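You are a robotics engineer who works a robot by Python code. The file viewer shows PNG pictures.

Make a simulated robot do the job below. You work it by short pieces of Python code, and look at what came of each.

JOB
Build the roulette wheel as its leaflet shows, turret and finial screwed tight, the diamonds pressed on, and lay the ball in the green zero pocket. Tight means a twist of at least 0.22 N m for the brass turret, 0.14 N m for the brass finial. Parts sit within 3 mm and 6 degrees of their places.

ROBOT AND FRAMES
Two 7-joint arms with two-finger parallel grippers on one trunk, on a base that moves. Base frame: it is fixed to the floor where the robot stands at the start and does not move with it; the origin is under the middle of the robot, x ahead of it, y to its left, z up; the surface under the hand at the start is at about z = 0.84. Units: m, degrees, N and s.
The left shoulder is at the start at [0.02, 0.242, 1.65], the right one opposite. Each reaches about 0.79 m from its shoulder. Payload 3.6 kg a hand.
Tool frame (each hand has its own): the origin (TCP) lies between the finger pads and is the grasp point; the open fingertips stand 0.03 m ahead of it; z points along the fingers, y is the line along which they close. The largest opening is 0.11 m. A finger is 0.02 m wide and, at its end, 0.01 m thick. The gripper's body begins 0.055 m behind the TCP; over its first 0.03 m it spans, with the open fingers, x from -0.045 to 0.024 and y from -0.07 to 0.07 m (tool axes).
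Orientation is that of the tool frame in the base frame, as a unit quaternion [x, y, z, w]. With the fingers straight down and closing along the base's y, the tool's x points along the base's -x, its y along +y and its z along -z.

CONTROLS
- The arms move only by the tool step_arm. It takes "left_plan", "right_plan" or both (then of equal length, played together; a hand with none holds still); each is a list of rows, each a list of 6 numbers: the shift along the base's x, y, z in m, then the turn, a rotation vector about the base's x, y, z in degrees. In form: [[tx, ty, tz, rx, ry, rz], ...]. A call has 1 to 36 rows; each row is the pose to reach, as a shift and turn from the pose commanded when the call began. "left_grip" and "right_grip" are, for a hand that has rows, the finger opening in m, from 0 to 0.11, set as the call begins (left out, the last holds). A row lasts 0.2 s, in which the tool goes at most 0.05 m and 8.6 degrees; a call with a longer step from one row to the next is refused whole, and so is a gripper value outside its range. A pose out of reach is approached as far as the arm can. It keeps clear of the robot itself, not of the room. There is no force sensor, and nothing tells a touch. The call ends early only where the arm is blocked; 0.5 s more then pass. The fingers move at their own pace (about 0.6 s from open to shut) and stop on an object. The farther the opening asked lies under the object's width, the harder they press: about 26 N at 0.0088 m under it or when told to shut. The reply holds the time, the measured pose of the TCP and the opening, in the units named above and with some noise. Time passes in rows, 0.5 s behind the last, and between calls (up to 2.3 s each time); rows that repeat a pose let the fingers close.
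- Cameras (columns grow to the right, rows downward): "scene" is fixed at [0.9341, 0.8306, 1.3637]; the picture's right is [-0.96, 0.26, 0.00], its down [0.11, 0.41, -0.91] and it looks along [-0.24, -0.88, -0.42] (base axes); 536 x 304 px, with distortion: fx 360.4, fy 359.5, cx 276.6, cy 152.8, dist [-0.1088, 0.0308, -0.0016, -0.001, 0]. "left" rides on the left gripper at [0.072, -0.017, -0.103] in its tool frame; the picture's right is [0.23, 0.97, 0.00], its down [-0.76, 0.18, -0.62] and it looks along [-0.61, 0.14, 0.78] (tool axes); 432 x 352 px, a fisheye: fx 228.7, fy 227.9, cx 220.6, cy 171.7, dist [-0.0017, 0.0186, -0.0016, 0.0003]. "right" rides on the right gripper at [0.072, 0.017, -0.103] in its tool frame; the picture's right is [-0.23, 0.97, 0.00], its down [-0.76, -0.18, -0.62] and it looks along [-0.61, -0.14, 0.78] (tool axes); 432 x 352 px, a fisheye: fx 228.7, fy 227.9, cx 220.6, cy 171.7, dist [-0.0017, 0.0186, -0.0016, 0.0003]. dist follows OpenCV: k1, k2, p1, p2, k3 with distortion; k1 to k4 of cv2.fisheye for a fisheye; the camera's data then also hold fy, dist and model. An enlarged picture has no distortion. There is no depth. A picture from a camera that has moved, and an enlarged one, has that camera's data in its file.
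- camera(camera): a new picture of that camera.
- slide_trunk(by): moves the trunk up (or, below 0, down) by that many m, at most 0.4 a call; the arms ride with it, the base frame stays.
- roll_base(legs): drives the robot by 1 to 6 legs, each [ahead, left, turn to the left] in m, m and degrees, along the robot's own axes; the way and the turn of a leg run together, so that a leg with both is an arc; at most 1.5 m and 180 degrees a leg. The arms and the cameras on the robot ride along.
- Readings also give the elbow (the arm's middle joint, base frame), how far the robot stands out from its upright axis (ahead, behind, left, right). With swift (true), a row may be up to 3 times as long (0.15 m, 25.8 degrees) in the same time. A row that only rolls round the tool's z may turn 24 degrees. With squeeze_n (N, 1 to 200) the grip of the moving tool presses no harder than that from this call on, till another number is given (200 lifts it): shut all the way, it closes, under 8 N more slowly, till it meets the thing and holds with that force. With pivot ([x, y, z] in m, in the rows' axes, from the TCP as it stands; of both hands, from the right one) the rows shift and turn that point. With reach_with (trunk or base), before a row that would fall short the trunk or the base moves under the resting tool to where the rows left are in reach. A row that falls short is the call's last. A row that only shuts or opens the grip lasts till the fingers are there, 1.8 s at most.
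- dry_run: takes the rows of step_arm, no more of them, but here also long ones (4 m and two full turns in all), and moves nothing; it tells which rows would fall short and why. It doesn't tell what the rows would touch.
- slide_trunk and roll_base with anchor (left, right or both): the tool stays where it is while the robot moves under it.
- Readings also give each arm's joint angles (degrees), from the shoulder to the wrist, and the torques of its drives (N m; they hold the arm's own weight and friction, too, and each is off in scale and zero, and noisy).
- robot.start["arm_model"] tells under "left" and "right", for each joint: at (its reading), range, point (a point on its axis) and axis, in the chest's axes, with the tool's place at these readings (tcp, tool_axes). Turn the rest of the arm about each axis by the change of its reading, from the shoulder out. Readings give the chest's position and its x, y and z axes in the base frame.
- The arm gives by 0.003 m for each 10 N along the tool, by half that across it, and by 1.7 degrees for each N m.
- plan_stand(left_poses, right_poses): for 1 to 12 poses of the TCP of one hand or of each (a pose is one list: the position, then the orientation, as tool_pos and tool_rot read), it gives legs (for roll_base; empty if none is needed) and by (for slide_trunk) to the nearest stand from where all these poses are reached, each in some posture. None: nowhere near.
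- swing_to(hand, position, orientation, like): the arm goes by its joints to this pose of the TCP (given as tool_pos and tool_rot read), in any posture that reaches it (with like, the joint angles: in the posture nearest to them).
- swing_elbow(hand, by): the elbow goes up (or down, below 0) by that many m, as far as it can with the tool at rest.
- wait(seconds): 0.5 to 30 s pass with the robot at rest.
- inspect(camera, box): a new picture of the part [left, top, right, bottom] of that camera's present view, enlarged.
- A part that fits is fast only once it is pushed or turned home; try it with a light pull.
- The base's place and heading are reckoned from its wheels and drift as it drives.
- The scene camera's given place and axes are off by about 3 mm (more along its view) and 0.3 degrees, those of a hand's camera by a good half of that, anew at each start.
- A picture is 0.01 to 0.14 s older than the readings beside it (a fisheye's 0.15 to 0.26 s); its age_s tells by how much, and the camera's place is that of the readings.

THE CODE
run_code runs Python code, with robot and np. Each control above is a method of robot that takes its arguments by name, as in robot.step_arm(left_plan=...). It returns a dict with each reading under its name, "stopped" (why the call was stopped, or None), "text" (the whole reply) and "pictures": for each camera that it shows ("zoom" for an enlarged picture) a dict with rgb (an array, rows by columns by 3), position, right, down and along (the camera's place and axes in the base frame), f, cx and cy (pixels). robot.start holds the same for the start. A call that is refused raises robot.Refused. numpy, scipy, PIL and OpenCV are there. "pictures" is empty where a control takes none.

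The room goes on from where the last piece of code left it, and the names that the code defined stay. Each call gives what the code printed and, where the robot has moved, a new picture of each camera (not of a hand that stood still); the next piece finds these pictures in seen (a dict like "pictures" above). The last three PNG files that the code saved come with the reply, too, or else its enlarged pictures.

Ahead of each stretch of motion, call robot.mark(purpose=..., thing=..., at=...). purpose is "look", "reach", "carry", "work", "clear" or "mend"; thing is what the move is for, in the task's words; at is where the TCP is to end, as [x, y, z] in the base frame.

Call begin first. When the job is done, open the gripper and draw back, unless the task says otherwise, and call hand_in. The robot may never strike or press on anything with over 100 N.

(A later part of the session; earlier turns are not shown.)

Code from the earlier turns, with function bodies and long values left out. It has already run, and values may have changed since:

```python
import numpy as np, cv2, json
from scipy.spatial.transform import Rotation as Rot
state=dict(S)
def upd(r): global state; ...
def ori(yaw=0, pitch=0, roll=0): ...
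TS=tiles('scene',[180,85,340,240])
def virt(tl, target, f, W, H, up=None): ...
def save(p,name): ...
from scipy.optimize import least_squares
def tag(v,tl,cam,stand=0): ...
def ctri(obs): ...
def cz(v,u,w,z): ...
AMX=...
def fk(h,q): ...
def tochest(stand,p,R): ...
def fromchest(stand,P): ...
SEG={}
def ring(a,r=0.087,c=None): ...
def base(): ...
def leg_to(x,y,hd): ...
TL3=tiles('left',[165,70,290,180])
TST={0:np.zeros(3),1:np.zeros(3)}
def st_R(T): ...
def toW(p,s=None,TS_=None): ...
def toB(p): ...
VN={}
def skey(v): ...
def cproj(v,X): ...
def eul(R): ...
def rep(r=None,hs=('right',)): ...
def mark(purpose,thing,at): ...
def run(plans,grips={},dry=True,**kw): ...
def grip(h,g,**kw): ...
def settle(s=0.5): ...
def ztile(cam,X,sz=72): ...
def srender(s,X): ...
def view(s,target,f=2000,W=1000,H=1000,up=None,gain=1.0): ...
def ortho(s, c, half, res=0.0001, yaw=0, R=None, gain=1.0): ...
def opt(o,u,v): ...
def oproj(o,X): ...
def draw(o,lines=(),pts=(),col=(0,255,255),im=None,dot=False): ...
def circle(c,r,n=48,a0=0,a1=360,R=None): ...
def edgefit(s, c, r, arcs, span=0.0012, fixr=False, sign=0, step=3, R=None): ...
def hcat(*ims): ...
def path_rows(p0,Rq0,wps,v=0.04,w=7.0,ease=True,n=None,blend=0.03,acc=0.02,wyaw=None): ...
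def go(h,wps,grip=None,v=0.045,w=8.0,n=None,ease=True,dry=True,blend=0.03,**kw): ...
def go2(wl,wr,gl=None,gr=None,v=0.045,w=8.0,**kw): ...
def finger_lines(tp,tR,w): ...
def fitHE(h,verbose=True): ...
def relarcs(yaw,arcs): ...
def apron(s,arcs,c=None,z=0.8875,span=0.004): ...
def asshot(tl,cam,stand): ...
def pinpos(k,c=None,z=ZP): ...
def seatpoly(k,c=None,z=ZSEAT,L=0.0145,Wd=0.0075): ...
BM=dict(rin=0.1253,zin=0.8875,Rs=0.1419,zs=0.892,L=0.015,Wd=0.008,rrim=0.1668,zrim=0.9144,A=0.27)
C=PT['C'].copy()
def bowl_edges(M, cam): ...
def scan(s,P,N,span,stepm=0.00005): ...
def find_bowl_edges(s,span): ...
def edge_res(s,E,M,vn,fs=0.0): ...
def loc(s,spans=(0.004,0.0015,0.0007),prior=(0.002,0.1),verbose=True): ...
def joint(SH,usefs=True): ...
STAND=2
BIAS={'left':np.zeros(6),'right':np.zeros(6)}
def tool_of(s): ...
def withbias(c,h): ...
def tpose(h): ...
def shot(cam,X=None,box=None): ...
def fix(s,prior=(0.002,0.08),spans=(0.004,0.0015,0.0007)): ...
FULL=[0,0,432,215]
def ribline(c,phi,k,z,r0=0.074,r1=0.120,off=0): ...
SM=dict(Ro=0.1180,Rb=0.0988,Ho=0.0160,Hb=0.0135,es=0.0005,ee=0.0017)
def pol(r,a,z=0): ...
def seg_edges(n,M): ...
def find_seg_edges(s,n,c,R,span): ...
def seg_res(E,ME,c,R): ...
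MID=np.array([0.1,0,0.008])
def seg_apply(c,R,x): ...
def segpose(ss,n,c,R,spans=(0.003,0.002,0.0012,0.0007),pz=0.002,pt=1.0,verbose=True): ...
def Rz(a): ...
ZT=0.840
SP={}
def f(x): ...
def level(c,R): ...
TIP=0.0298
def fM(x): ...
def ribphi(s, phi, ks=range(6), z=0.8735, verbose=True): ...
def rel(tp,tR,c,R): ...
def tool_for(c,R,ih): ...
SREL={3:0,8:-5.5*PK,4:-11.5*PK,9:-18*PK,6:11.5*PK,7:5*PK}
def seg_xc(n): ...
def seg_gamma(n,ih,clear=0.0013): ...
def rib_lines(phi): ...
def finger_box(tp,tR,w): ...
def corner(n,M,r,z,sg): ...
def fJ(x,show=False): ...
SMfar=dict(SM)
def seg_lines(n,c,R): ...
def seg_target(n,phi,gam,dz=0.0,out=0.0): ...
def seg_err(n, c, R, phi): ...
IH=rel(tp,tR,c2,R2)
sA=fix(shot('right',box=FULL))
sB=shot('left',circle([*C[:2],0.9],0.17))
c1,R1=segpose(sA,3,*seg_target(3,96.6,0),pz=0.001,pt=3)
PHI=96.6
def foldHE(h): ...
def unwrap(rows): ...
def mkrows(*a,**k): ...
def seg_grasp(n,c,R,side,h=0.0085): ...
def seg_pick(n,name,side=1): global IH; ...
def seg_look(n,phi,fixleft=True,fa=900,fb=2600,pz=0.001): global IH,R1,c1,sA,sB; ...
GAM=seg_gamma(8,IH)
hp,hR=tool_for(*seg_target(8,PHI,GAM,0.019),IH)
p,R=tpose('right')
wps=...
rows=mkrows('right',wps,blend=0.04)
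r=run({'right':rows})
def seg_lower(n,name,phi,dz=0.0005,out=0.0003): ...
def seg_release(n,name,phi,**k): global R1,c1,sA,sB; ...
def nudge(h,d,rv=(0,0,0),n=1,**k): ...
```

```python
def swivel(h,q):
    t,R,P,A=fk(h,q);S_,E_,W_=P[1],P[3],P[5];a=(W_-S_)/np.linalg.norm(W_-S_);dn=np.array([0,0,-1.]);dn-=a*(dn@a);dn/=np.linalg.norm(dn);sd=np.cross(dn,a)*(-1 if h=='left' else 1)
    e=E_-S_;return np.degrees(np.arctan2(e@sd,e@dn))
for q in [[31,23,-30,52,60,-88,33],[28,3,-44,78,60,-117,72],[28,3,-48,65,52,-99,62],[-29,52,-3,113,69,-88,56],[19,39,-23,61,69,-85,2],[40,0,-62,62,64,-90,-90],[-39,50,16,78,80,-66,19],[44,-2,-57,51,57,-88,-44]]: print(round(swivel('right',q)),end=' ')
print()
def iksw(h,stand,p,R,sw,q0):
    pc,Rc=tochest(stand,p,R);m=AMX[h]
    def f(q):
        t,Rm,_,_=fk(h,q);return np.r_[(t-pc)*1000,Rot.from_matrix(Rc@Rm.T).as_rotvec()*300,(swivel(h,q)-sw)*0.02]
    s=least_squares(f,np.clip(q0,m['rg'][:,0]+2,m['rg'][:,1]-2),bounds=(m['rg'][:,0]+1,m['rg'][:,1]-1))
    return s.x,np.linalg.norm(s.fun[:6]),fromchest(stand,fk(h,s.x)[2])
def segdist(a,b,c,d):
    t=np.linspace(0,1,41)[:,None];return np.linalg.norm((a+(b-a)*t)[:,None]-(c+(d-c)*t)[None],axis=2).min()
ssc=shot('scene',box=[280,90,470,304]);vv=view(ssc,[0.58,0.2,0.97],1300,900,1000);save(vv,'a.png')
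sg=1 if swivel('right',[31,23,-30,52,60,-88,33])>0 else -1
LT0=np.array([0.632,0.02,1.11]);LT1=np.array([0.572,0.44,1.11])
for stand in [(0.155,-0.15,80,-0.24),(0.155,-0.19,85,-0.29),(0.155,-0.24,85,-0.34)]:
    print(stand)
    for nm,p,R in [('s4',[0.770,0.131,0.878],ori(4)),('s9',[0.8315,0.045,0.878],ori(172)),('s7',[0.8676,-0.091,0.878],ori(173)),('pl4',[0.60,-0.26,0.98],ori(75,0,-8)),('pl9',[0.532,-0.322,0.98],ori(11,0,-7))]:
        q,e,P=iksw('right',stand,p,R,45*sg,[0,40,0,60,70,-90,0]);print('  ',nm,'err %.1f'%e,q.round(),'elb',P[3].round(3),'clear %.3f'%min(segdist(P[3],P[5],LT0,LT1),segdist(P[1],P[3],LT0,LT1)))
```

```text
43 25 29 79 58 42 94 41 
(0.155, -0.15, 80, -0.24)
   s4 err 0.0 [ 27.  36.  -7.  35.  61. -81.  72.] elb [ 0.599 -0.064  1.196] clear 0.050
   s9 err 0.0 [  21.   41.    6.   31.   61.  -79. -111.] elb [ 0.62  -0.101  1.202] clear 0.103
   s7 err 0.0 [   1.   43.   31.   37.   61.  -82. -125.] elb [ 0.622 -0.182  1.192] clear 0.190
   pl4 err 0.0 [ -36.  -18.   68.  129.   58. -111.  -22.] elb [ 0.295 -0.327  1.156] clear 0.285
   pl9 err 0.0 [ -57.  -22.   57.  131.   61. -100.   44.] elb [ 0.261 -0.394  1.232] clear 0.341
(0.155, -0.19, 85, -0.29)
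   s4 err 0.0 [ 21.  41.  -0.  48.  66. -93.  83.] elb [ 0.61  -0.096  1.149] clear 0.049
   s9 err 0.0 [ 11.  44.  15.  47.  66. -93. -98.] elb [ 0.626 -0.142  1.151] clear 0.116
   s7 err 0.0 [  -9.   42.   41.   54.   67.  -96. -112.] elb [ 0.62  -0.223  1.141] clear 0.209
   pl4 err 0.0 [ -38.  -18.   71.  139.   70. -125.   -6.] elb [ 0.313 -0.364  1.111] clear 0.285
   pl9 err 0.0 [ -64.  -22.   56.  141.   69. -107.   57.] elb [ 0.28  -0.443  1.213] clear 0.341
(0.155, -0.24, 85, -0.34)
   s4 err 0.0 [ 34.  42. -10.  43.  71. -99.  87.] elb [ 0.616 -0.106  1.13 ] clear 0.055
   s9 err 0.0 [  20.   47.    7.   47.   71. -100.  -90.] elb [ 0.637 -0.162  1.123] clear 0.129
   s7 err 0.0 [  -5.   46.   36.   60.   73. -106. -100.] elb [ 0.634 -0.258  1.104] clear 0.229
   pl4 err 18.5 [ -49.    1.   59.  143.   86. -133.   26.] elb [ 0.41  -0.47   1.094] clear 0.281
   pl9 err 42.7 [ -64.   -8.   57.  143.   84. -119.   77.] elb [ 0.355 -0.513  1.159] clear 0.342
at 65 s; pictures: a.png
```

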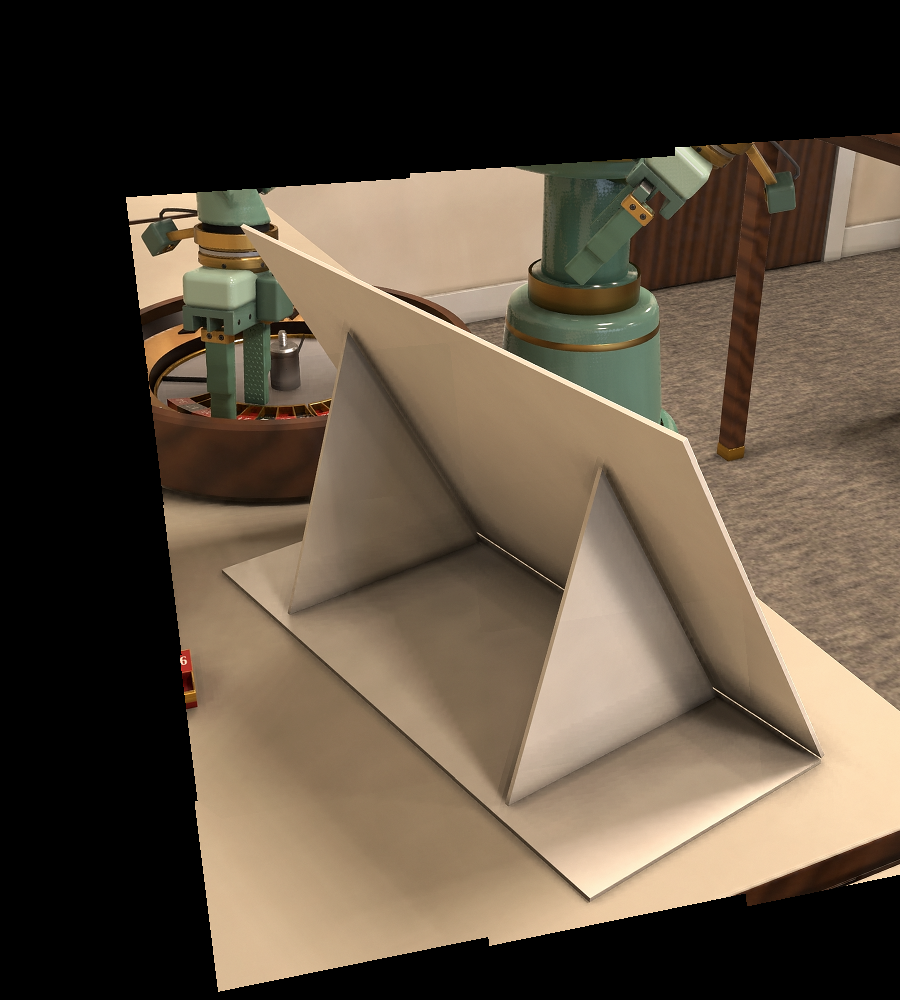

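```python
vx=tag(virt(TL3,[0.58,0.08,1.03],2200,1100,800),TL3,'left',1)
print('corner',ctri([(vv,244,226),(vx,1027,48)]))
LT0=ctri([(vv,244,226),(vx,1027,48)])[0];LT1=cz(vv,687,437,LT0[2]);print(LT1,'plate',cz(vv,223,572,ZT),cz(vv,590,901,ZT),cz(vv,823,760,ZT),'strut',cz(vv,290,612,ZT+0.002))
for stand in [(0.16,-0.15,80,-0.24),(0.165,-0.10,85,-0.24),(0.17,-0.05,85,-0.24),(0.17,-0.05,70,-0.24),(0.17,0.0,80,-0.24),(0.16,-0.15,85,-0.33)]:
    s_=str(stand)
    for sw in(30,45,70,90,110):
        q,e,P=iksw('right',stand,[0.770,0.131,0.878],ori(4),sw,[0,40,0,60,70,-90,60]);s_+=' | %d: %.3f j5 %d e%.0f'%(sw,min(segdist(P[3],P[5],LT0,LT1),segdist(P[1],P[3],LT0,LT1)),q[4],e)
    print(s_)
    for nm,p,R in [('s9',[0.8315,0.045,0.878],ori(172)),('s7',[0.8676,-0.091,0.878],ori(173)),('pl4',[0.60,-0.26,0.93],ori(75,0,-8)),('pl9',[0.532,-0.322,0.93],ori(11,0,-7))]:
        q,e,P=iksw('right',stand,p,R,60,[0,40,0,60,70,-90,0]);print('     ',nm,'err %.1f'%e,q.round(),'sw %.0f'%swivel('right',q),'clear %.3f'%min(segdist(P[3],P[5],LT0,LT1),segdist(P[1],P[3],LT0,LT1)))
ssc=shot('scene',box=[230,0,420,140]);save(view(ssc,[0.5,-0.3,1.15],1500,900,700),'a.png')
```

```text
corner (array([0.6292, 0.0009, 1.1042]), [0.0005, 0.0005])
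[0.577  0.4163 1.1042] plate [0.6705 0.0055 0.84  ] [0.6205 0.4226 0.84  ] [0.4292 0.3988 0.84  ] strut [0.6492 0.0852 0.842 ]
(0.16, -0.15, 80, -0.24) | 30: 0.045 j5 50 e0 | 45: 0.054 j5 61 e0 | 70: 0.073 j5 79 e0 | 90: 0.088 j5 94 e0 | 110: 0.099 j5 110 e0
      s9 err 0.0 [  18.   45.   -7.   34.   73.  -77. -106.] sw 60 clear 0.108
      s7 err 0.0 [  -4.   47.   20.   40.   72.  -79. -121.] sw 60 clear 0.190
      pl4 err 0.0 [-45. -14.  54. 121.  51. -92. -20.] sw 60 clear 0.260
      pl9 err 0.0 [-53. -22.  54. 122.  52. -91.  39.] sw 77 clear 0.317
(0.165, -0.1, 85, -0.24) | 30: 0.019 j5 52 e0 | 45: 0.039 j5 61 e0 | 70: 0.074 j5 75 e0 | 90: 0.098 j5 86 e0 | 110: 0.118 j5 97 e0
      s9 err 0.0 [  -8.   44.   20.   53.   71.  -82. -104.] sw 60 clear 0.105
      s7 err 0.0 [ -21.   41.   41.   47.   72.  -81. -126.] sw 60 clear 0.174
      pl4 err 0.0 [-45. -22.  68. 116.  56. -87. -36.] sw 67 clear 0.260
      pl9 err 3.1 [-65. -22.  52. 115.  58. -76.  32.] sw 97 clear 0.315
(0.17, -0.05, 85, -0.24) | 30: 0.008 j5 52 e0 | 45: 0.029 j5 61 e0 | 70: 0.070 j5 73 e0 | 90: 0.099 j5 82 e0 | 110: 0.123 j5 91 e0
      s9 err 0.0 [ -17.   40.   30.   60.   70.  -84. -106.] sw 60 clear 0.095
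      s7 err 0.0 [ -26.   38.   49.   49.   71.  -81. -131.] sw 60 clear 0.157
      pl4 err 0.0 [-51. -22.  69. 111.  61. -80. -44.] sw 76 clear 0.260
      pl9 err 11.7 [-65. -22.  57. 107.  63. -73.  20.] sw 98 clear 0.313
(0.17, -0.05, 70, -0.24) | 30: 0.023 j5 51 e0 | 45: 0.041 j5 61 e0 | 70: 0.073 j5 76 e0 | 90: 0.096 j5 87 e0 | 110: 0.114 j5 100 e0
      s9 err 0.0 [  11.   44.   -5.   49.   71.  -81. -105.] sw 60 clear 0.105
      s7 err 0.0 [  -4.   46.   18.   45.   72.  -80. -125.] sw 60 clear 0.176
      pl4 err 0.0 [-44. -13.  60. 117.  55. -91. -36.] sw 60 clear 0.260
      pl9 err 0.0 [-45. -22.  68. 117.  56. -95.  17.] sw 66 clear 0.317
(0.17, 0.0, 80, -0.24) | 30: 0.005 j5 53 e0 | 45: 0.021 j5 61 e0 | 70: 0.065 j5 72 e0 | 90: 0.097 j5 80 e0 | 110: 0.122 j5 88 e0
      s9 err 0.0 [ -17.   39.   29.   62.   70.  -85. -109.] sw 60 clear 0.086
      s7 err 0.0 [ -24.   40.   47.   47.   72.  -80. -136.] sw 60 clear 0.144
      pl4 err 0.0 [  13.   74. -146.  107.  115.   66.  -50.] sw -111 clear 0.196
      pl9 err 0.0 [-62. -22.  65. 104.  66. -75.  10.] sw 91 clear 0.317
(0.16, -0.15, 85, -0.33) | 30: 0.044 j5 64 e0 | 45: 0.055 j5 73 e0 | 70: 0.079 j5 85 e0 | 90: 0.098 j5 94 e0 | 110: 0.115 j5 105 e0
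      s9 err 0.0 [ -8.  50.  20.  66.  81. -99. -87.] sw 60 clear 0.126
      s7 err 0.0 [ -27.   45.   44.   67.   81.  -99. -105.] sw 60 clear 0.207
      pl4 err 0.0 [ -48.  -19.   69.  135.   69. -110.  -14.] sw 60 clear 0.260
      pl9 err 15.5 [ -65.  -22.   59.  135.   70. -103.   50.] sw 84 clear 0.305
at 65 s; pictures: a.png
```

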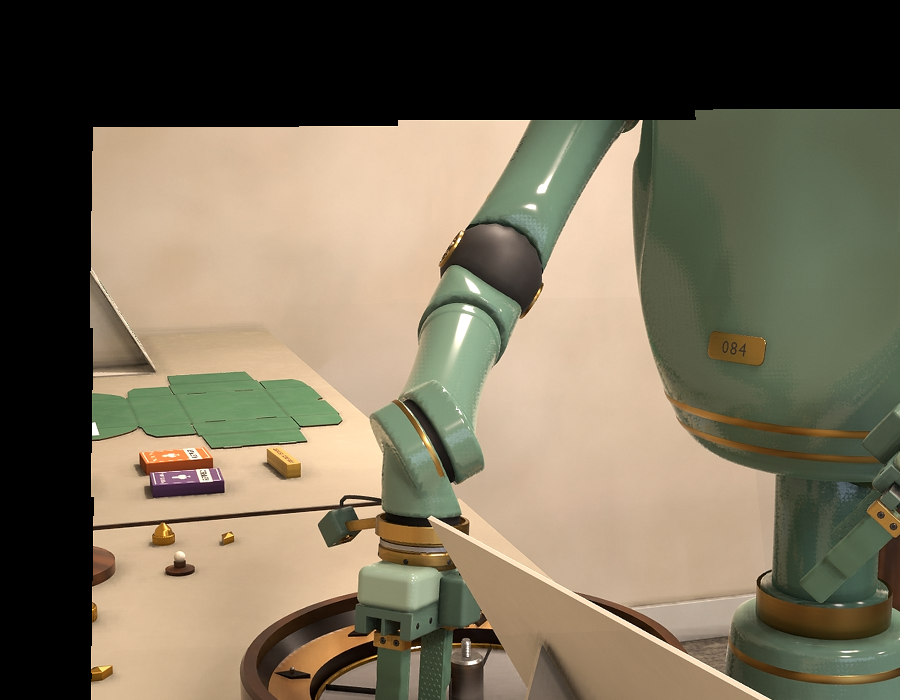

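```python
PHI=96.6
p,R=tpose('right')
mark('reach','ring piece 6-27-13-36',[0.62,-0.2,1.0])
r=go('right',[(p+[-0.003,-0.003,0.05],R),([0.62,-0.20,1.0],ori(70))],grip=0.057);rep(r)
lg=leg_to(*toB([0.16,-0.15,0])[:2],80);print(lg)
r=upd(robot.roll_base(legs=[lg],anchor='right'));print(r['stopped']);settle()
TST[3]=TST[2].copy();STAND=3;BIAS['right']=np.zeros(6);BIAS['left']=np.zeros(6)
rep(r,('left','right'));print(base(),state['chest position'],state['stands out'],swivel('right',state['right_joint angles']))
```

```text
t=67.5 
  right [ 0.6195 -0.2016  0.9997] [70.17  0.24 -0.36] w=0.0566 j [47, -4, -40, 51, 61, -110, 18] elb [ 0.431 -0.422  1.21 ] tq [17.01, -2.24, 2.45, 5.21, -0.11, -0.1, 0.07]
[0.16988835588056472, 0.07732448081707564, 60.6]
None
t=76.8 
  left [0.0093 0.1455 1.0384] [14.51 39.76 -0.29] w=0.1101 j [-18, 58, -20, 132, 72, -56, -12] elb [-0.334 -0.061  1.237] tq [2.94, 6.56, 4.43, 5.01, 0.2, 0.44, 0.04]
  right [ 0.6201 -0.212   0.9989] [69.11  0.59  0.09] w=0.0566 j [-66, 19, 42, 129, 74, -90, 19] elb [ 0.472 -0.442  1.277] tq [-6.78, 3.16, 4.32, 3.53, -0.11, -0.11, 0.08]
[ 0.1593 -0.1442 78.9   ] [0.1637, -0.1376, 1.4082] [0.333, 0.316, 0.581, 0.522] 86.859615274473
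at 77 s; pictures: scene, right, left
```

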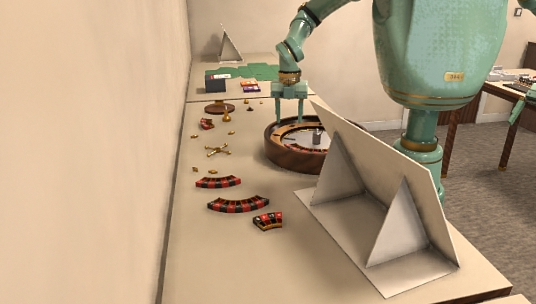

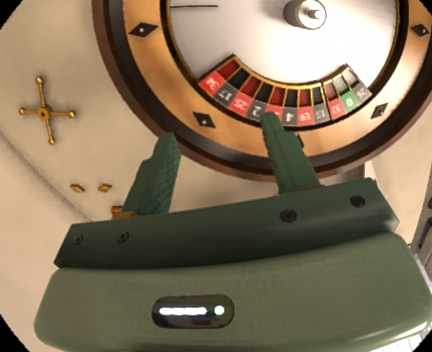

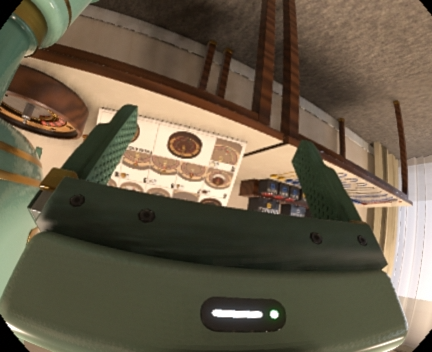

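```python
def restand(s):
    # fold the level part of this shot's correction into the stand's transform
    h=s['cam'];key=skey(s);VN[key]=np.zeros(6)
    for sp in(0.012,0.006,0.003,0.0015):
        E=find_bowl_edges(s,sp);M=bowl_edges(BM,None);T0=TST[STAND].copy()
        def f(x):
            TST[STAND]=x[:3];return np.r_[edge_res(s,E,M,np.r_[s['Rc'].T@[0,0,x[3]],0,0,0]),x[3]/0.001]
        so=least_squares(f,np.r_[T0,0],x_scale=1e-3,loss='soft_l1' if sp>0.004 else 'cauchy');TST[STAND]=so.x[:3].copy()
    print('stand',STAND,TST[STAND][:2]*1000,np.degrees(TST[STAND][2]).round(2),'dz',so.x[3].round(4));fix(s,spans=(0.002,0.001,0.0007))
sA=shot('right',box=FULL);restand(sA);ribphi(sA,PHI)
for n in(3,8): c_,R_=segpose(sA,n,*seg_target(n,PHI,0),pz=0.001,pt=2);seg_err(n,c_,R_,PHI)
SMc=dict(SM);SM.update(SMfar)
sS=asshot(TS,'scene',0);loc(sS,prior=(0.002,0.05))
for n in(4,9,7):
    c_,a,L=SEG[n];SP[n]=segpose(sS,n,np.r_[c_,ZT],Rz(a),pz=0.0002,pt=0.002,spans=(0.004,0.003,0.002,0.0012))
SM.update(SMc)
v=view(sS,[0.82,0.0,0.85],2500,1100,700);save(draw(v,sum([seg_lines(n,*SP[n]) for n in(4,9,7)],[])),'a.png')
gp,gR=seg_grasp(4,*SP[4],1);print(gp,eul(gR))
wps=[([0.74,-0.13,0.995],ori(45)),([0.785,0.02,0.985],ori(15)),([*gp[:2],0.96],gR)]
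rows=mkrows('right',wps,blend=0.05);print(len(rows),robot.dry_run(right_plan=rows)['text'])
```

```text
stand 3 [0.8159 1.4404] 0.96 dz 0.0005
loc right n [90, 94, 44] med 0.33 in 0.99 dW [0.0818 0.146  0.5062] rot [-0.03  0.02 -0.  ]
  tool [ 0.6213 -0.205   0.9994] [69.89  0.56  0.1 ]
ribs [(1, np.float64(96.54), np.float64(0.03)), (4, np.float64(96.83), np.float64(0.06))]
seg 3 n 58 / 60 med 0.16 in 1.00 c [ 0.5135 -0.2325  0.8717] mid [ 0.5019 -0.1332  0.8704] ypr [96.69  0.77  0.07]
  corners off (in-,in+,out-,out+): [[1.9, 0.1, -1.3], [1.9, 0.1, -1.3], [1.9, 0.2, -1.9], [1.8, 0.2, -1.8]]
seg 8 n 143 / 160 med 0.33 in 0.96 c [ 0.5138 -0.2344  0.8724] mid [ 0.5867 -0.166   0.8718] ypr [43.18  0.34  0.12]
  corners off (in-,in+,out-,out+): [[0.1, -0.0, -0.1], [-0.1, -0.0, 0.1], [0.1, 0.0, -0.3], [-0.1, 0.0, -0.0]]
loc scene n [38, 79, 32] med 0.13 in 1.00 dW [-0.0574  0.5009  0.7983] rot [0.01 0.06 0.02]
seg 4 n 80 / 80 med 0.21 in 1.00 c [0.7632 0.2251 0.84  ] mid [0.7706 0.1254 0.84  ] ypr [-85.77   0.    -0.  ]
seg 9 n 172 / 180 med 0.61 in 1.00 c [ 0.8183 -0.0516  0.84  ] mid [0.8324 0.0475 0.84  ] ypr [81.93 -0.   -0.  ]
seg 7 n 90 / 140 med 0.63 in 1.00 c [ 0.8566 -0.1891  0.84  ] mid [ 0.8683 -0.0898  0.84  ] ypr [83.29 -0.   -0.  ]
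[0.7703 0.1294 0.8783] [ 4.23 -0.    0.  ]
13 every row is in reach
at 77 s; pictures: scene, a.png
```

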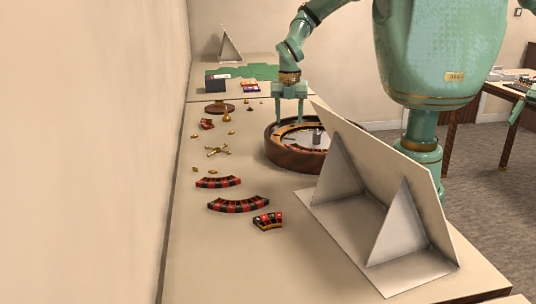

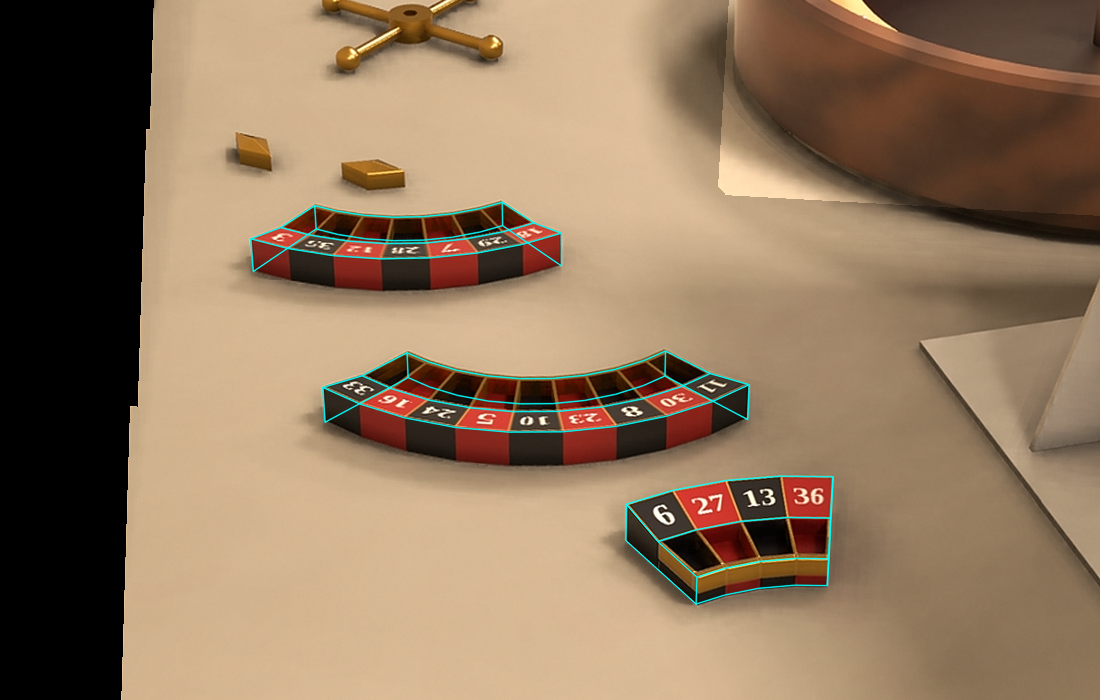

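```python
def armclear():
    q=state['right_joint angles'];P=fk('right',q)[2];A=np.array(state['chest axes']).T;Pw=np.array([toW(A@x+state['chest position']) for x in P])
    print('swivel %.0f'%swivel('right',q),'elbow',Pw[3],'wrist',Pw[5],'axis to leaflet %.3f'%min(segdist(Pw[3],Pw[5],LT0,LT1),segdist(Pw[1],Pw[3],LT0,LT1)))
mark('reach','ring piece 6-27-13-36',gp)
r=go('right',[([0.74,-0.13,0.995],ori(45)),([0.785,0.02,0.98],ori(15)),([*gp[:2],0.925],gR)],blend=0.05);settle();rep(r);armclear()
s8=shot('right',box=[120,20,330,200]);tp,tR=s8['tool']
SP[4]=segpose(s8,4,*SP[4],pz=0.001,pt=0.1,spans=(0.005,0.003,0.002,0.0012,0.0007))
v=view(s8,SP[4][0]+SP[4][1].apply(MID),1400,800,700);save(draw(v,seg_lines(4,*SP[4])),'a.png')
```

```text
t=80.4 
  right [0.7699 0.1291 0.9236] [ 4.25 -0.32 -0.26] w=0.0566 j [18, 36, 6, 57, 63, -100, 84] elb [ 0.603 -0.099  1.176] tq [9.5, 9.69, 3.22, 4.68, -0.07, -0.05, 0.07]
swivel 38 elbow [ 0.6046 -0.0987  1.1763] wrist [0.7709 0.1302 1.1151] axis to leaflet 0.063
seg 4 n 80 / 80 med 0.30 in 0.97 c [0.7616 0.2246 0.8386] mid [0.7693 0.1249 0.8386] ypr [-85.59   0.    -0.  ]
at 80 s; pictures: scene, right, a.png
```

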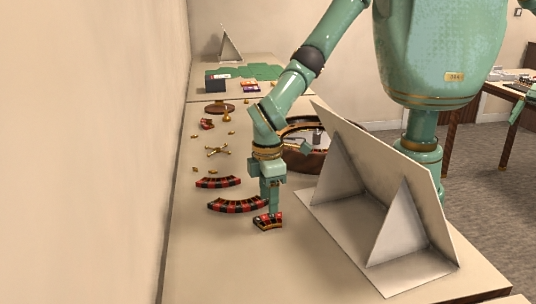

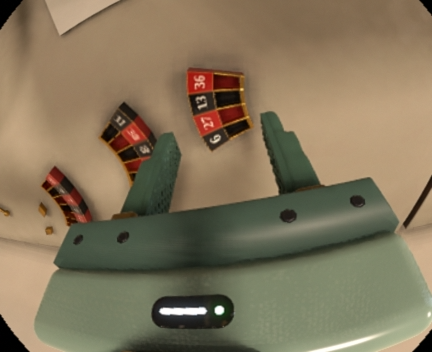

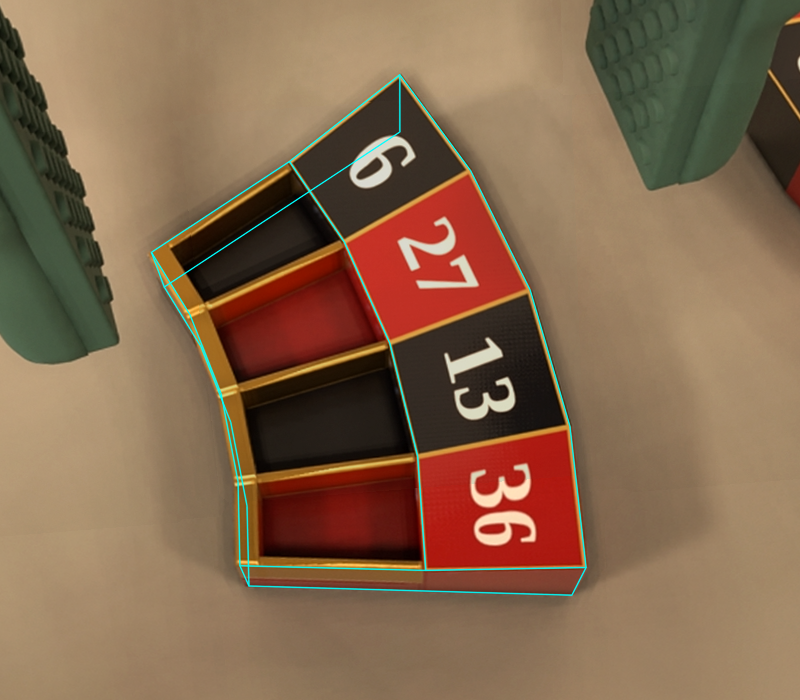

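```python
gp,gR=seg_grasp(4,*level(*SP[4]),1);mark('reach','ring piece 6-27-13-36',gp)
r=upd(robot.swing_elbow(hand='right',by=0.06));print(r['stopped']);armclear();rep(r)
r=go('right',[(gp,gR)],v=0.03);settle();rep(r);armclear()
s8=shot('right',box=[120,40,330,200]);tp,tR=s8['tool']
SP[4]=segpose(s8,4,*SP[4],pz=0.003,pt=0.1);g2,gR2=seg_grasp(4,*level(*SP[4]),1);print('to go',tR.inv().apply(g2-tp)*1000,eul(gR2)-eul(tR))
v=view(s8,tp+tR.apply([0,0,0.03]),1100,800,700);save(draw(v,seg_lines(4,*SP[4])),'a.png')
```

```text
None
swivel 76 elbow [ 0.6563 -0.1103  1.2318] wrist [0.7696 0.1299 1.1167] axis to leaflet 0.109
t=81.7 
  right [0.7698 0.1294 0.9242] [ 4.22 -0.26 -0.23] w=0.0566 j [24, 53, -32, 58, 86, -82, 90] elb [ 0.659 -0.109  1.23 ] tq [9.71, 11.04, 5.16, 2.23, -0.02, -0.15, 0.01]
t=83.5 
  right [0.7691 0.1279 0.8781] [ 4.64  0.18 -0.08] w=0.0566 j [26, 46, -33, 44, 81, -75, 80] elb [ 0.634 -0.087  1.209] tq [10.54, 10.38, 3.76, 2.22, -0.11, -0.08, 0.09]
swivel 72 elbow [ 0.6336 -0.0855  1.2111] wrist [0.7678 0.1281 1.0693] axis to leaflet 0.077
seg 4 n 80 / 80 med 0.43 in 0.94 c [0.7623 0.2244 0.8408] mid [0.7698 0.1247 0.8408] ypr [-85.68   0.01  -0.  ]
to go [-0.5386  0.6811 -1.0314] [-0.32 -0.18  0.08]
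at 83 s; pictures: scene, right, a.png
```

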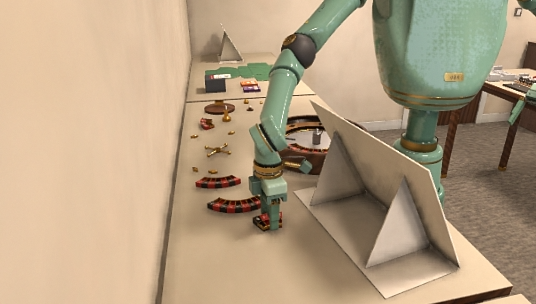

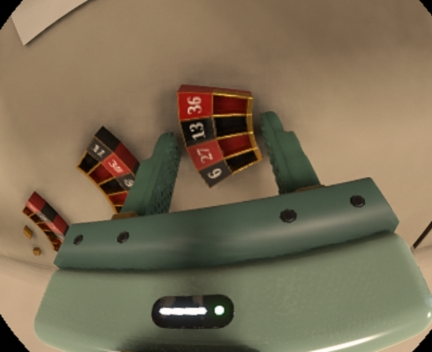

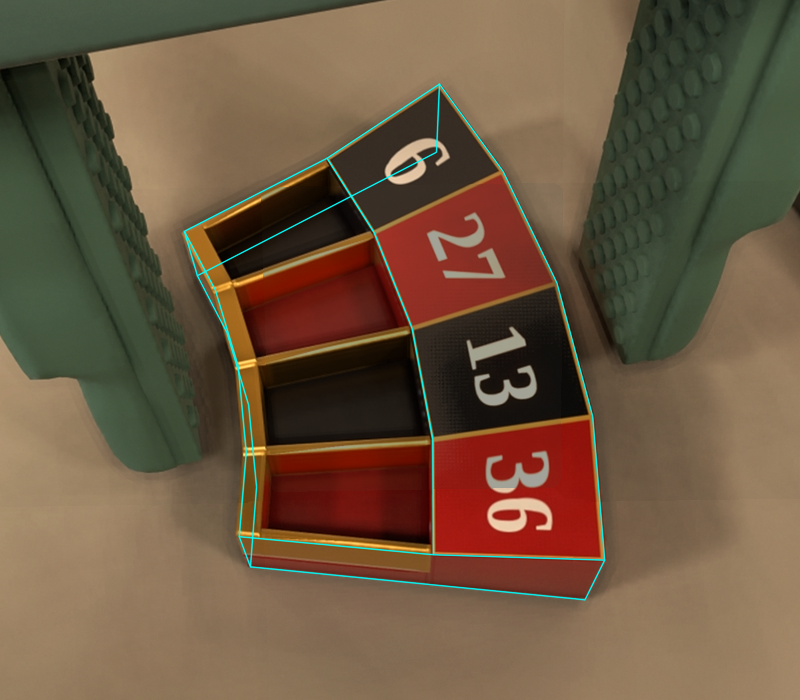

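```python
def seg_grip(n):
    global IH
    r=grip('right',0.0);settle();rep(r)
    s=shot('right',box=[100,10,340,210]);tp,tR=s['tool'];c_,R_=segpose(s,n,*SP[n],pz=0.003,pt=2)
    IH=rel(tp,tR,c_,R_);print('fingertips in piece frame',(R_.inv().apply(tp+tR.apply([0,0,TIP])-c_))*1000,'gamma',seg_gamma(n,IH))
def seg_look(n,phi,fa=900,pz=0.001,other='scene',fb=6000):
    global sA,sB,c1,R1,IH
    sA=fix(shot('right',box=FULL));sB=shot(other,circle([*C[:2],0.9],0.17))
    if other=='left': fix(sB)
    else: VN[skey(sB)]=VN[skey(sS)]
    tp,tR=sA['tool'];c1,R1=segpose(sA,n,tp+tR.apply(IH[0]),tR*IH[1],pz=pz,pt=1.5);IH=rel(tp,tR,c1,R1);ribphi(sA,phi);seg_err(n,c1,R1,phi)
    va=view(sA,c1+R1.apply(MID)+tR.apply([0.008,0,0]),fa,800,900,gain=1.2);vb=view(sB,c1+R1.apply(MID),fb,800,600,gain=1.3)
    ov=lambda v_:draw(v_,rib_lines(phi)[2::3],col=(255,0,255),im=draw(v_,seg_lines(n,c1,R1)))
    save(hcat(ov(va),ov(vb)),'a.png')
seg_grip(4)
GAM=seg_gamma(4,IH);hp,hR=tool_for(*seg_target(4,PHI,GAM,0.019),IH);print(hp,eul(hR))
p,R=tpose('right')
mark('carry','ring piece 6-27-13-36',hp)
wps=[([*p[:2],0.95],R),([0.785,0.02,0.985],ori(15)),([0.73,-0.15,0.99],ori(45)),([*hp[:2],hp[2]+0.045],hR),(hp,hR)]
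rows=mkrows('right',wps,blend=0.04);print(len(rows))
r=run({'right':rows});settle();rep(r);seg_look(4,PHI,fa=1000)
```

```text
t=84.9 
  right [0.7694 0.1281 0.8778] [ 4.61  0.18 -0.04] w=0.0449 j [26, 46, -33, 44, 81, -75, 80] elb [ 0.631 -0.084  1.211] tq [10.33, 9.64, 3.6, 2.16, -0.08, -0.01, 0.07]
seg 4 n 78 / 80 med 0.40 in 0.95 c [0.7627 0.2234 0.8408] mid [0.7701 0.1237 0.8406] ypr [-85.73   0.09   0.02]
fingertips in piece frame [95.5779 -0.247   7.3948] gamma 9.9
[ 0.5992 -0.2581  0.932 ] [ 75.07   0.09 -10.03]
16
t=89.1 
  right [ 0.5986 -0.2588  0.9333] [74.96 -0.14 -9.83] w=0.0449 j [12, 88, -112, 121, 0, -52, 121] elb [ 0.709 -0.224  1.37 ] tq [-1.71, 11.16, -1.01, 2.33, -0.08, -0.19, 0.05]
loc right n [45, 38, 26] med 0.29 in 0.94 dW [-0.5029  1.8748 -1.2571] rot [ 0.02 -0.01 -0.12]
  tool [ 0.5982 -0.2571  0.9317] [74.84 -0.09 -9.84]
seg 4 n 80 / 80 med 0.39 in 0.94 c [ 0.5133 -0.2339  0.8791] mid [ 0.6084 -0.2599  0.8957] ypr [-15.33  -9.59  -0.27]
ribs [(1, np.float64(97.19), np.float64(0.22)), (2, np.float64(96.31), np.float64(0.03)), (3, np.float64(96.63), np.float64(0.04))]
  corners off (in-,in+,out-,out+): [[-1.5, 0.3, 19.0], [-1.5, 0.3, 18.8], [-2.1, 0.3, 26.0], [-2.0, 0.3, 25.6]]
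at 89 s; pictures: scene, right, a.png
```

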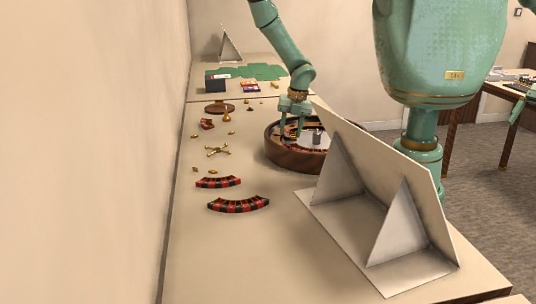

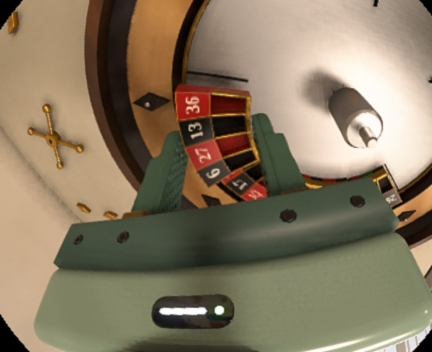

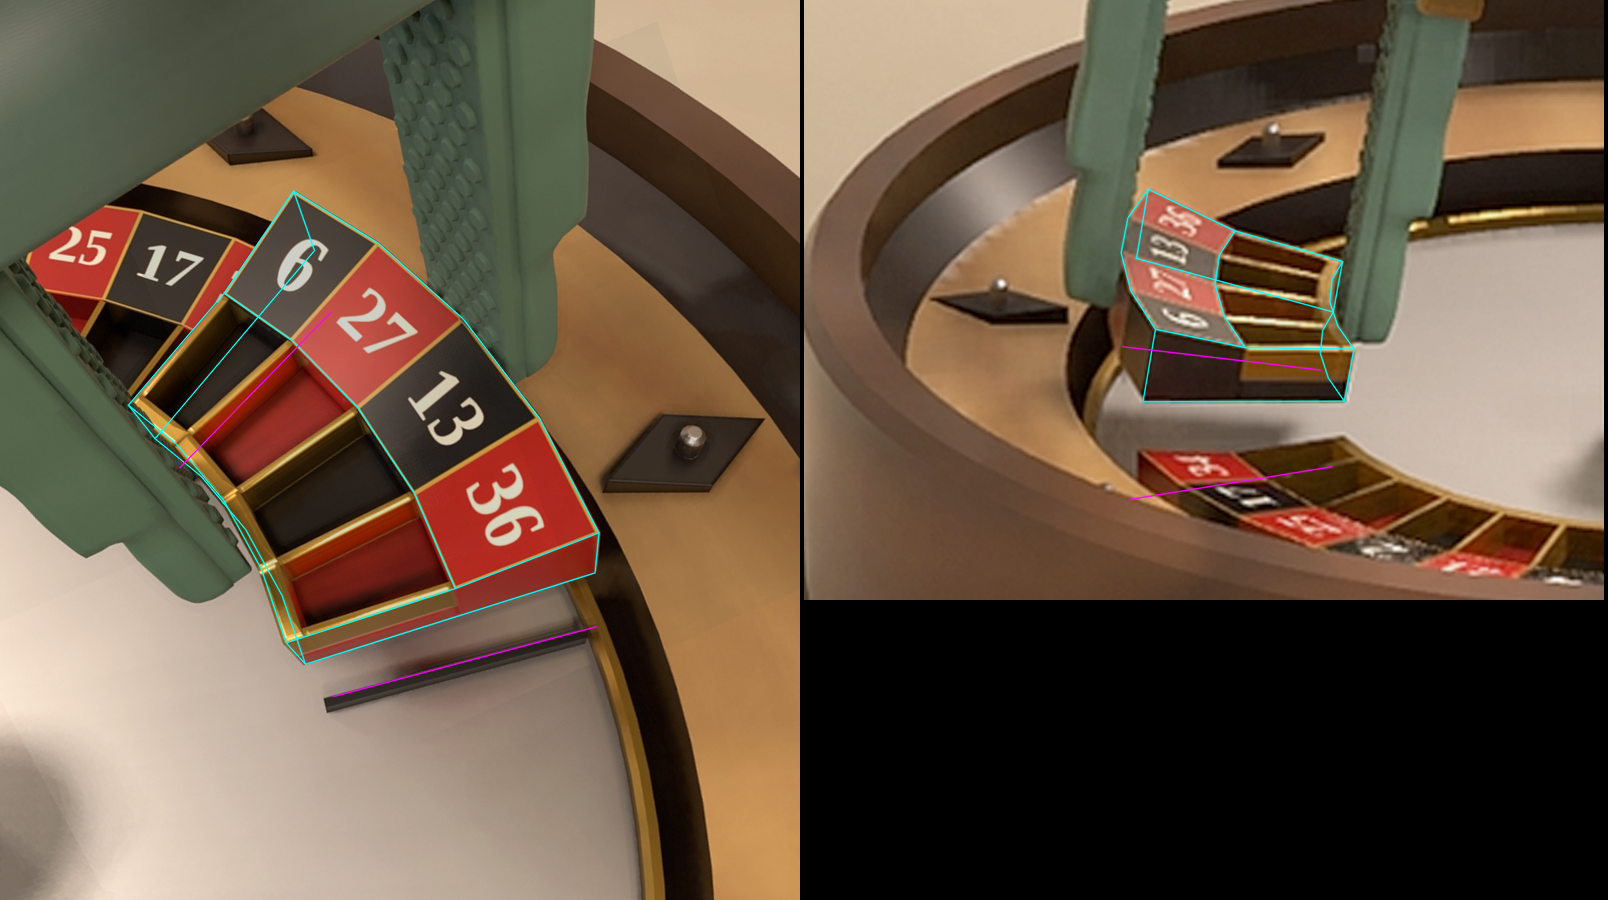

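```python
PHI=96.55
seg_lower(4,'ring piece 6-27-13-36',PHI,out=0.0001);seg_look(4,PHI,fa=1000)
```

```text
t=90.7 
  right [ 0.6006 -0.258   0.9117] [ 74.89   0.38 -10.32] w=0.0449 j [11, 84, -112, 117, -1, -52, 123] elb [ 0.709 -0.221  1.352] tq [-1.55, 10.44, -1.08, 2.2, -0.05, -0.21, 0.1]
aim [ 0.5995 -0.258   0.9134] [ 74.88   0.18 -10.05] 9.8
loc right n [43, 34, 23] med 0.29 in 0.94 dW [-1.0053  1.604   0.5641] rot [ 0.01  0.   -0.15]
  tool [ 0.6001 -0.2583  0.9135] [ 74.87   0.37 -10.31]
seg 4 n 80 / 80 med 0.41 in 0.94 c [ 0.5157 -0.2348  0.8603] mid [ 0.6106 -0.2609  0.8777] ypr [-15.38 -10.02   0.18]
ribs [(0, np.float64(96.75), np.float64(0.9)), (2, np.float64(96.28), np.float64(0.02))]
  corners off (in-,in+,out-,out+): [[0.9, 0.0, 0.6], [0.9, 0.0, 0.7], [0.3, 0.0, 7.7], [0.3, 0.0, 8.0]]
at 91 s; pictures: scene, right, a.png
```

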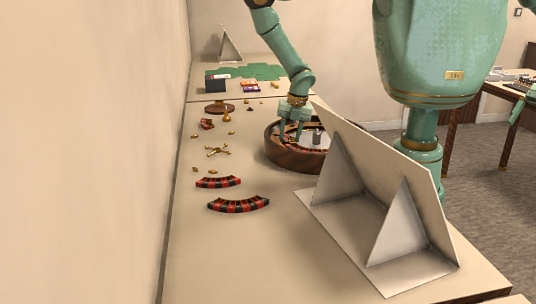

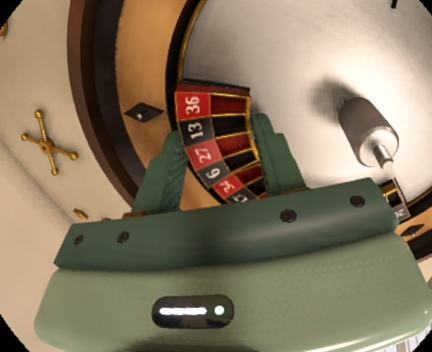

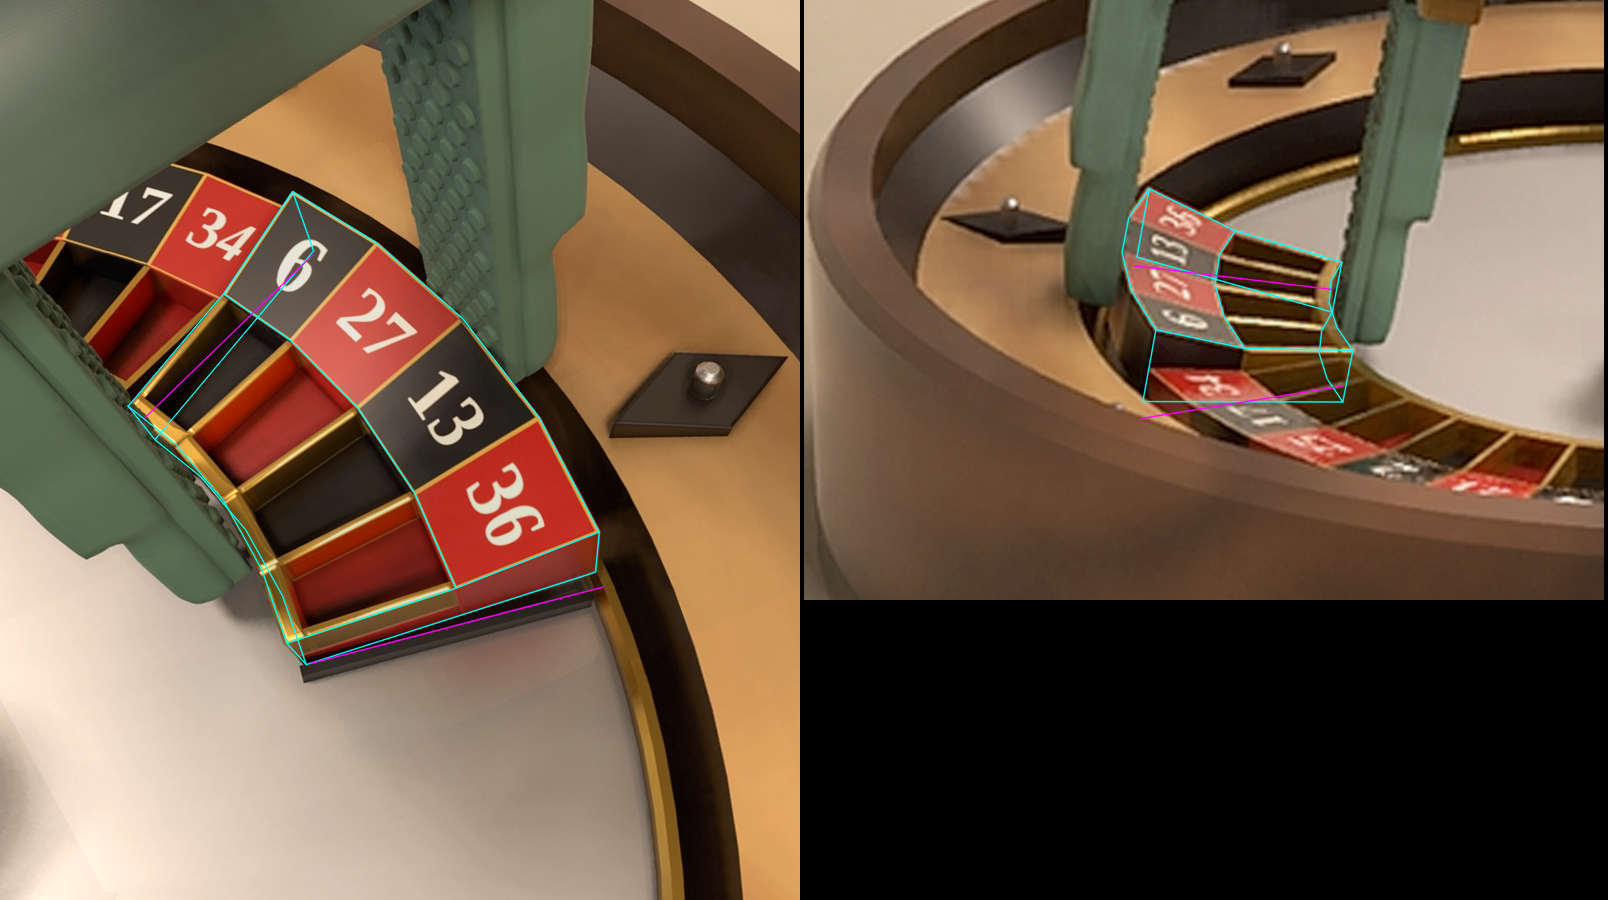

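```python
def seg_release(n,name,phi,fa=750,fb=6000,other='scene'):
    global sA,sB,c1,R1
    mark('clear',name,tpose('right')[0]);r=grip('right',0.054);settle()
    sA=fix(shot('right',box=FULL));sB=shot(other,circle([*C[:2],0.9],0.17));rb=ribphi(sA,phi)
    if other=='scene': VN[skey(sB)]=VN[skey(sS)]
    c1,R1=segpose(sA,n,*seg_target(n,phi,0),pz=0.001,pt=3);seg_err(n,c1,R1,phi);print('phi by piece',R1.as_euler('ZYX',degrees=True)[0]-SREL[n])
    va=view(sA,c1+R1.apply(MID),fa,800,800,gain=1.2);vb=view(sB,c1+R1.apply(MID),fb,800,600,gain=1.3)
    save(hcat(draw(va,seg_lines(n,c1,R1)),draw(vb,seg_lines(n,*seg_target(n,phi,0)))),'b.png')
seg_release(4,'ring piece 6-27-13-36',PHI,fa=1000)
def dry(h,wps,n=36):
    return robot.dry_run(**{h+'_plan':mkrows(h,wps,n=n,ease=False)})['text']
p,R=tpose('right');up_=(p+[-0.005,0,0.055],R)
g9=seg_grasp(9,*SP[9],1)[0];pl=np.r_[ring(PHI+SREL[9],0.09),0.914]
def route(y0,ypick,yplace,rollp):
    return [up_,([0.74,-0.12,0.985],ori((y0+ypick)/2)),([*g9[:2],0.94],ori(ypick)),(g9,ori(ypick)),([*g9[:2],0.96],ori(ypick)),([0.76,-0.12,0.99],ori(ypick+(yplace-ypick)*0.33)),([0.64,-0.29,0.99],ori(ypick+(yplace-ypick)*0.67)),([*pl[:2],0.975],ori(yplace,0,rollp)),(pl,ori(yplace,0,rollp))]
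for a in [(75,172,11.5,-8),(75,-8,191.5,8),(75,-8,-168.5,8),(75,172,371.5,-8)]: print(a,dry('right',route(*a)))
```

```text
loc right n [44, 32, 23] med 0.30 in 0.94 dW [-0.9543  1.5776  0.5853] rot [ 0.02  0.   -0.15]
  tool [ 0.6001 -0.2582  0.9133] [ 74.86   0.37 -10.3 ]
ribs [(2, np.float64(96.25), np.float64(0.02))]
seg 4 n 80 / 80 med 0.36 in 0.94 c [ 0.5137 -0.2345  0.8728] mid [ 0.6101 -0.2608  0.8724] ypr [-15.29   0.24   0.  ]
  corners off (in-,in+,out-,out+): [[0.0, -0.0, 0.5], [-0.0, -0.0, 0.5], [0.0, 0.0, 0.3], [-0.1, 0.0, 0.3]]
phi by piece 96.60677053484153
(75, 172, 11.5, -8) every row is in reach
(75, -8, 191.5, 8) every row is in reach
(75, -8, -168.5, 8) every row is in reach
(75, 172, 371.5, -8) every row is in reach
at 92 s; pictures: scene, right, b.png
```

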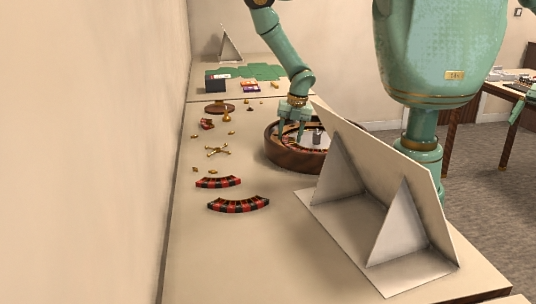

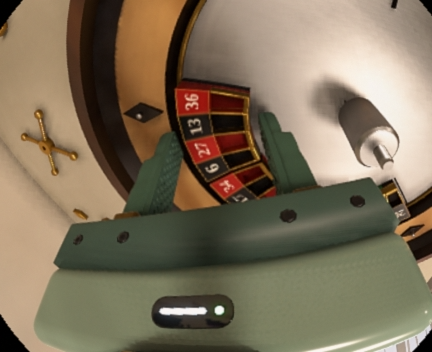

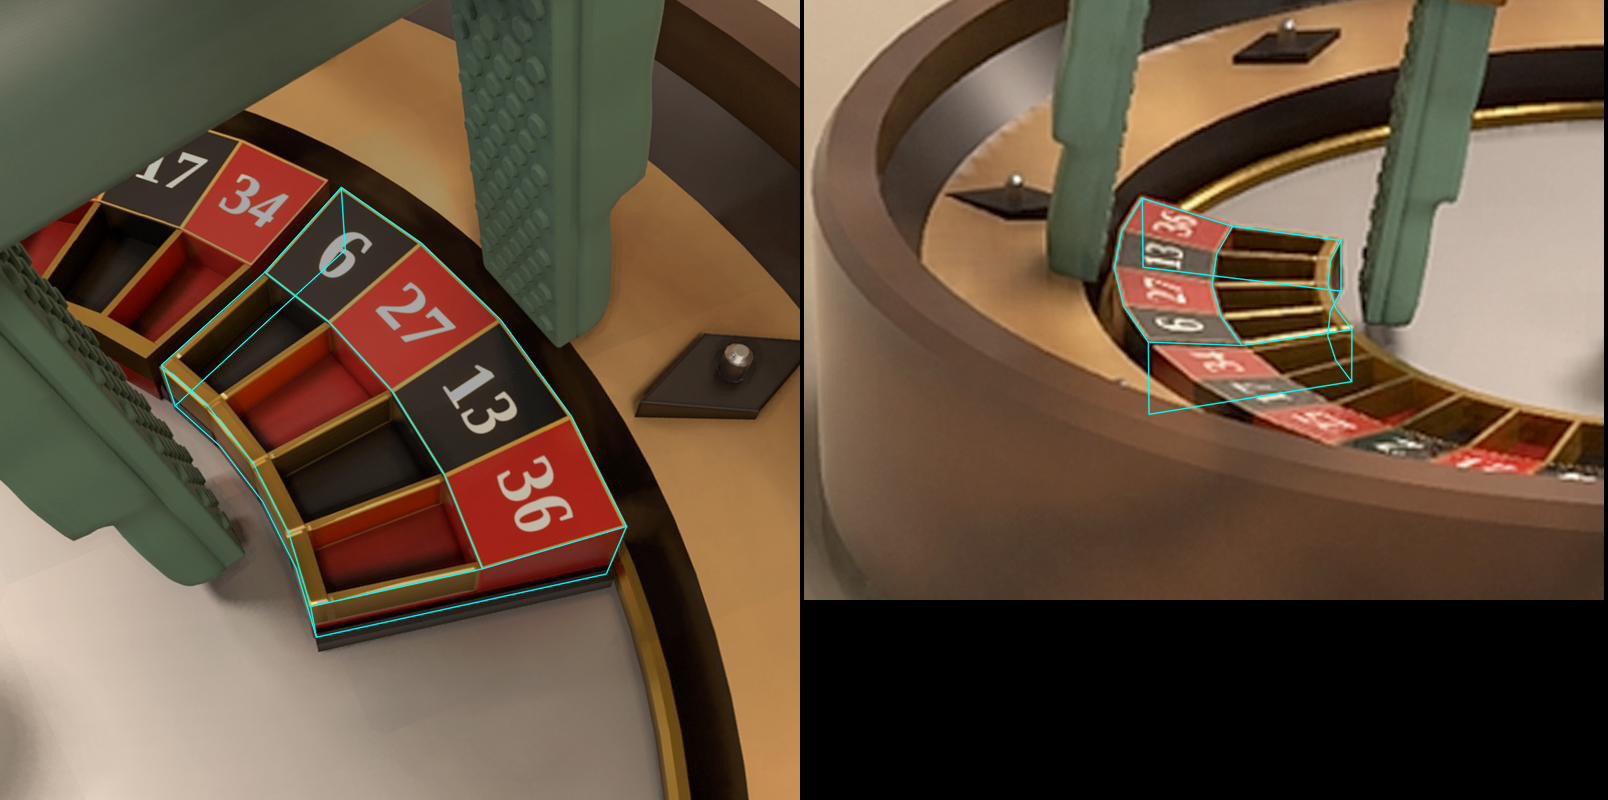

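```python
PHI=96.55
gp,gR=seg_grasp(9,*SP[9],1)
mark('reach','ring piece 11 to 33',gp)
r=go('right',[up_,([0.74,-0.13,0.985],ori(125)),([*gp[:2],0.935],gR),(gp,gR)],grip=0.057,blend=0.04);settle();BIAS['right']=np.zeros(6);rep(r);armclear()
def seg_check(n,side,f=800):
    global s8
    s8=shot('right',box=[100,0,340,215]);tp,tR=s8['tool']
    SP[n]=segpose(s8,n,*SP[n],pz=0.003,pt=0.1,spans=(0.005,0.003,0.002,0.0012,0.0007));g2,gR2=seg_grasp(n,*level(*SP[n]),side);print('to go',tR.inv().apply(g2-tp)*1000,eul(gR2)-eul(tR))
    v=view(s8,tp+tR.apply([0.012,0,0.03]),f,700,900);save(draw(v,seg_lines(n,*SP[n])),'a.png')
seg_check(9,1,700)
```

```text
t=97.0 
  right [0.8328 0.0431 0.8788] [172.18  -0.01   0.19] w=0.0570 j [18, 53, -30, 40, 90, -70, -102] elb [ 0.66  -0.129  1.226] tq [7.67, 13.16, 3.58, 1.23, -0.12, -0.08, 0.09]
swivel 84 elbow [ 0.657  -0.1267  1.2265] wrist [0.8321 0.0432 1.0707] axis to leaflet 0.129
seg 9 n 162 / 180 med 0.21 in 1.00 c [ 0.8192 -0.0521  0.8403] mid [0.8328 0.0469 0.8403] ypr [82.2   0.01  0.  ]
to go [-0.5901  0.1511  0.2673] [ 0.02  0.01 -0.19]
at 97 s; pictures: scene, right, a.png
```

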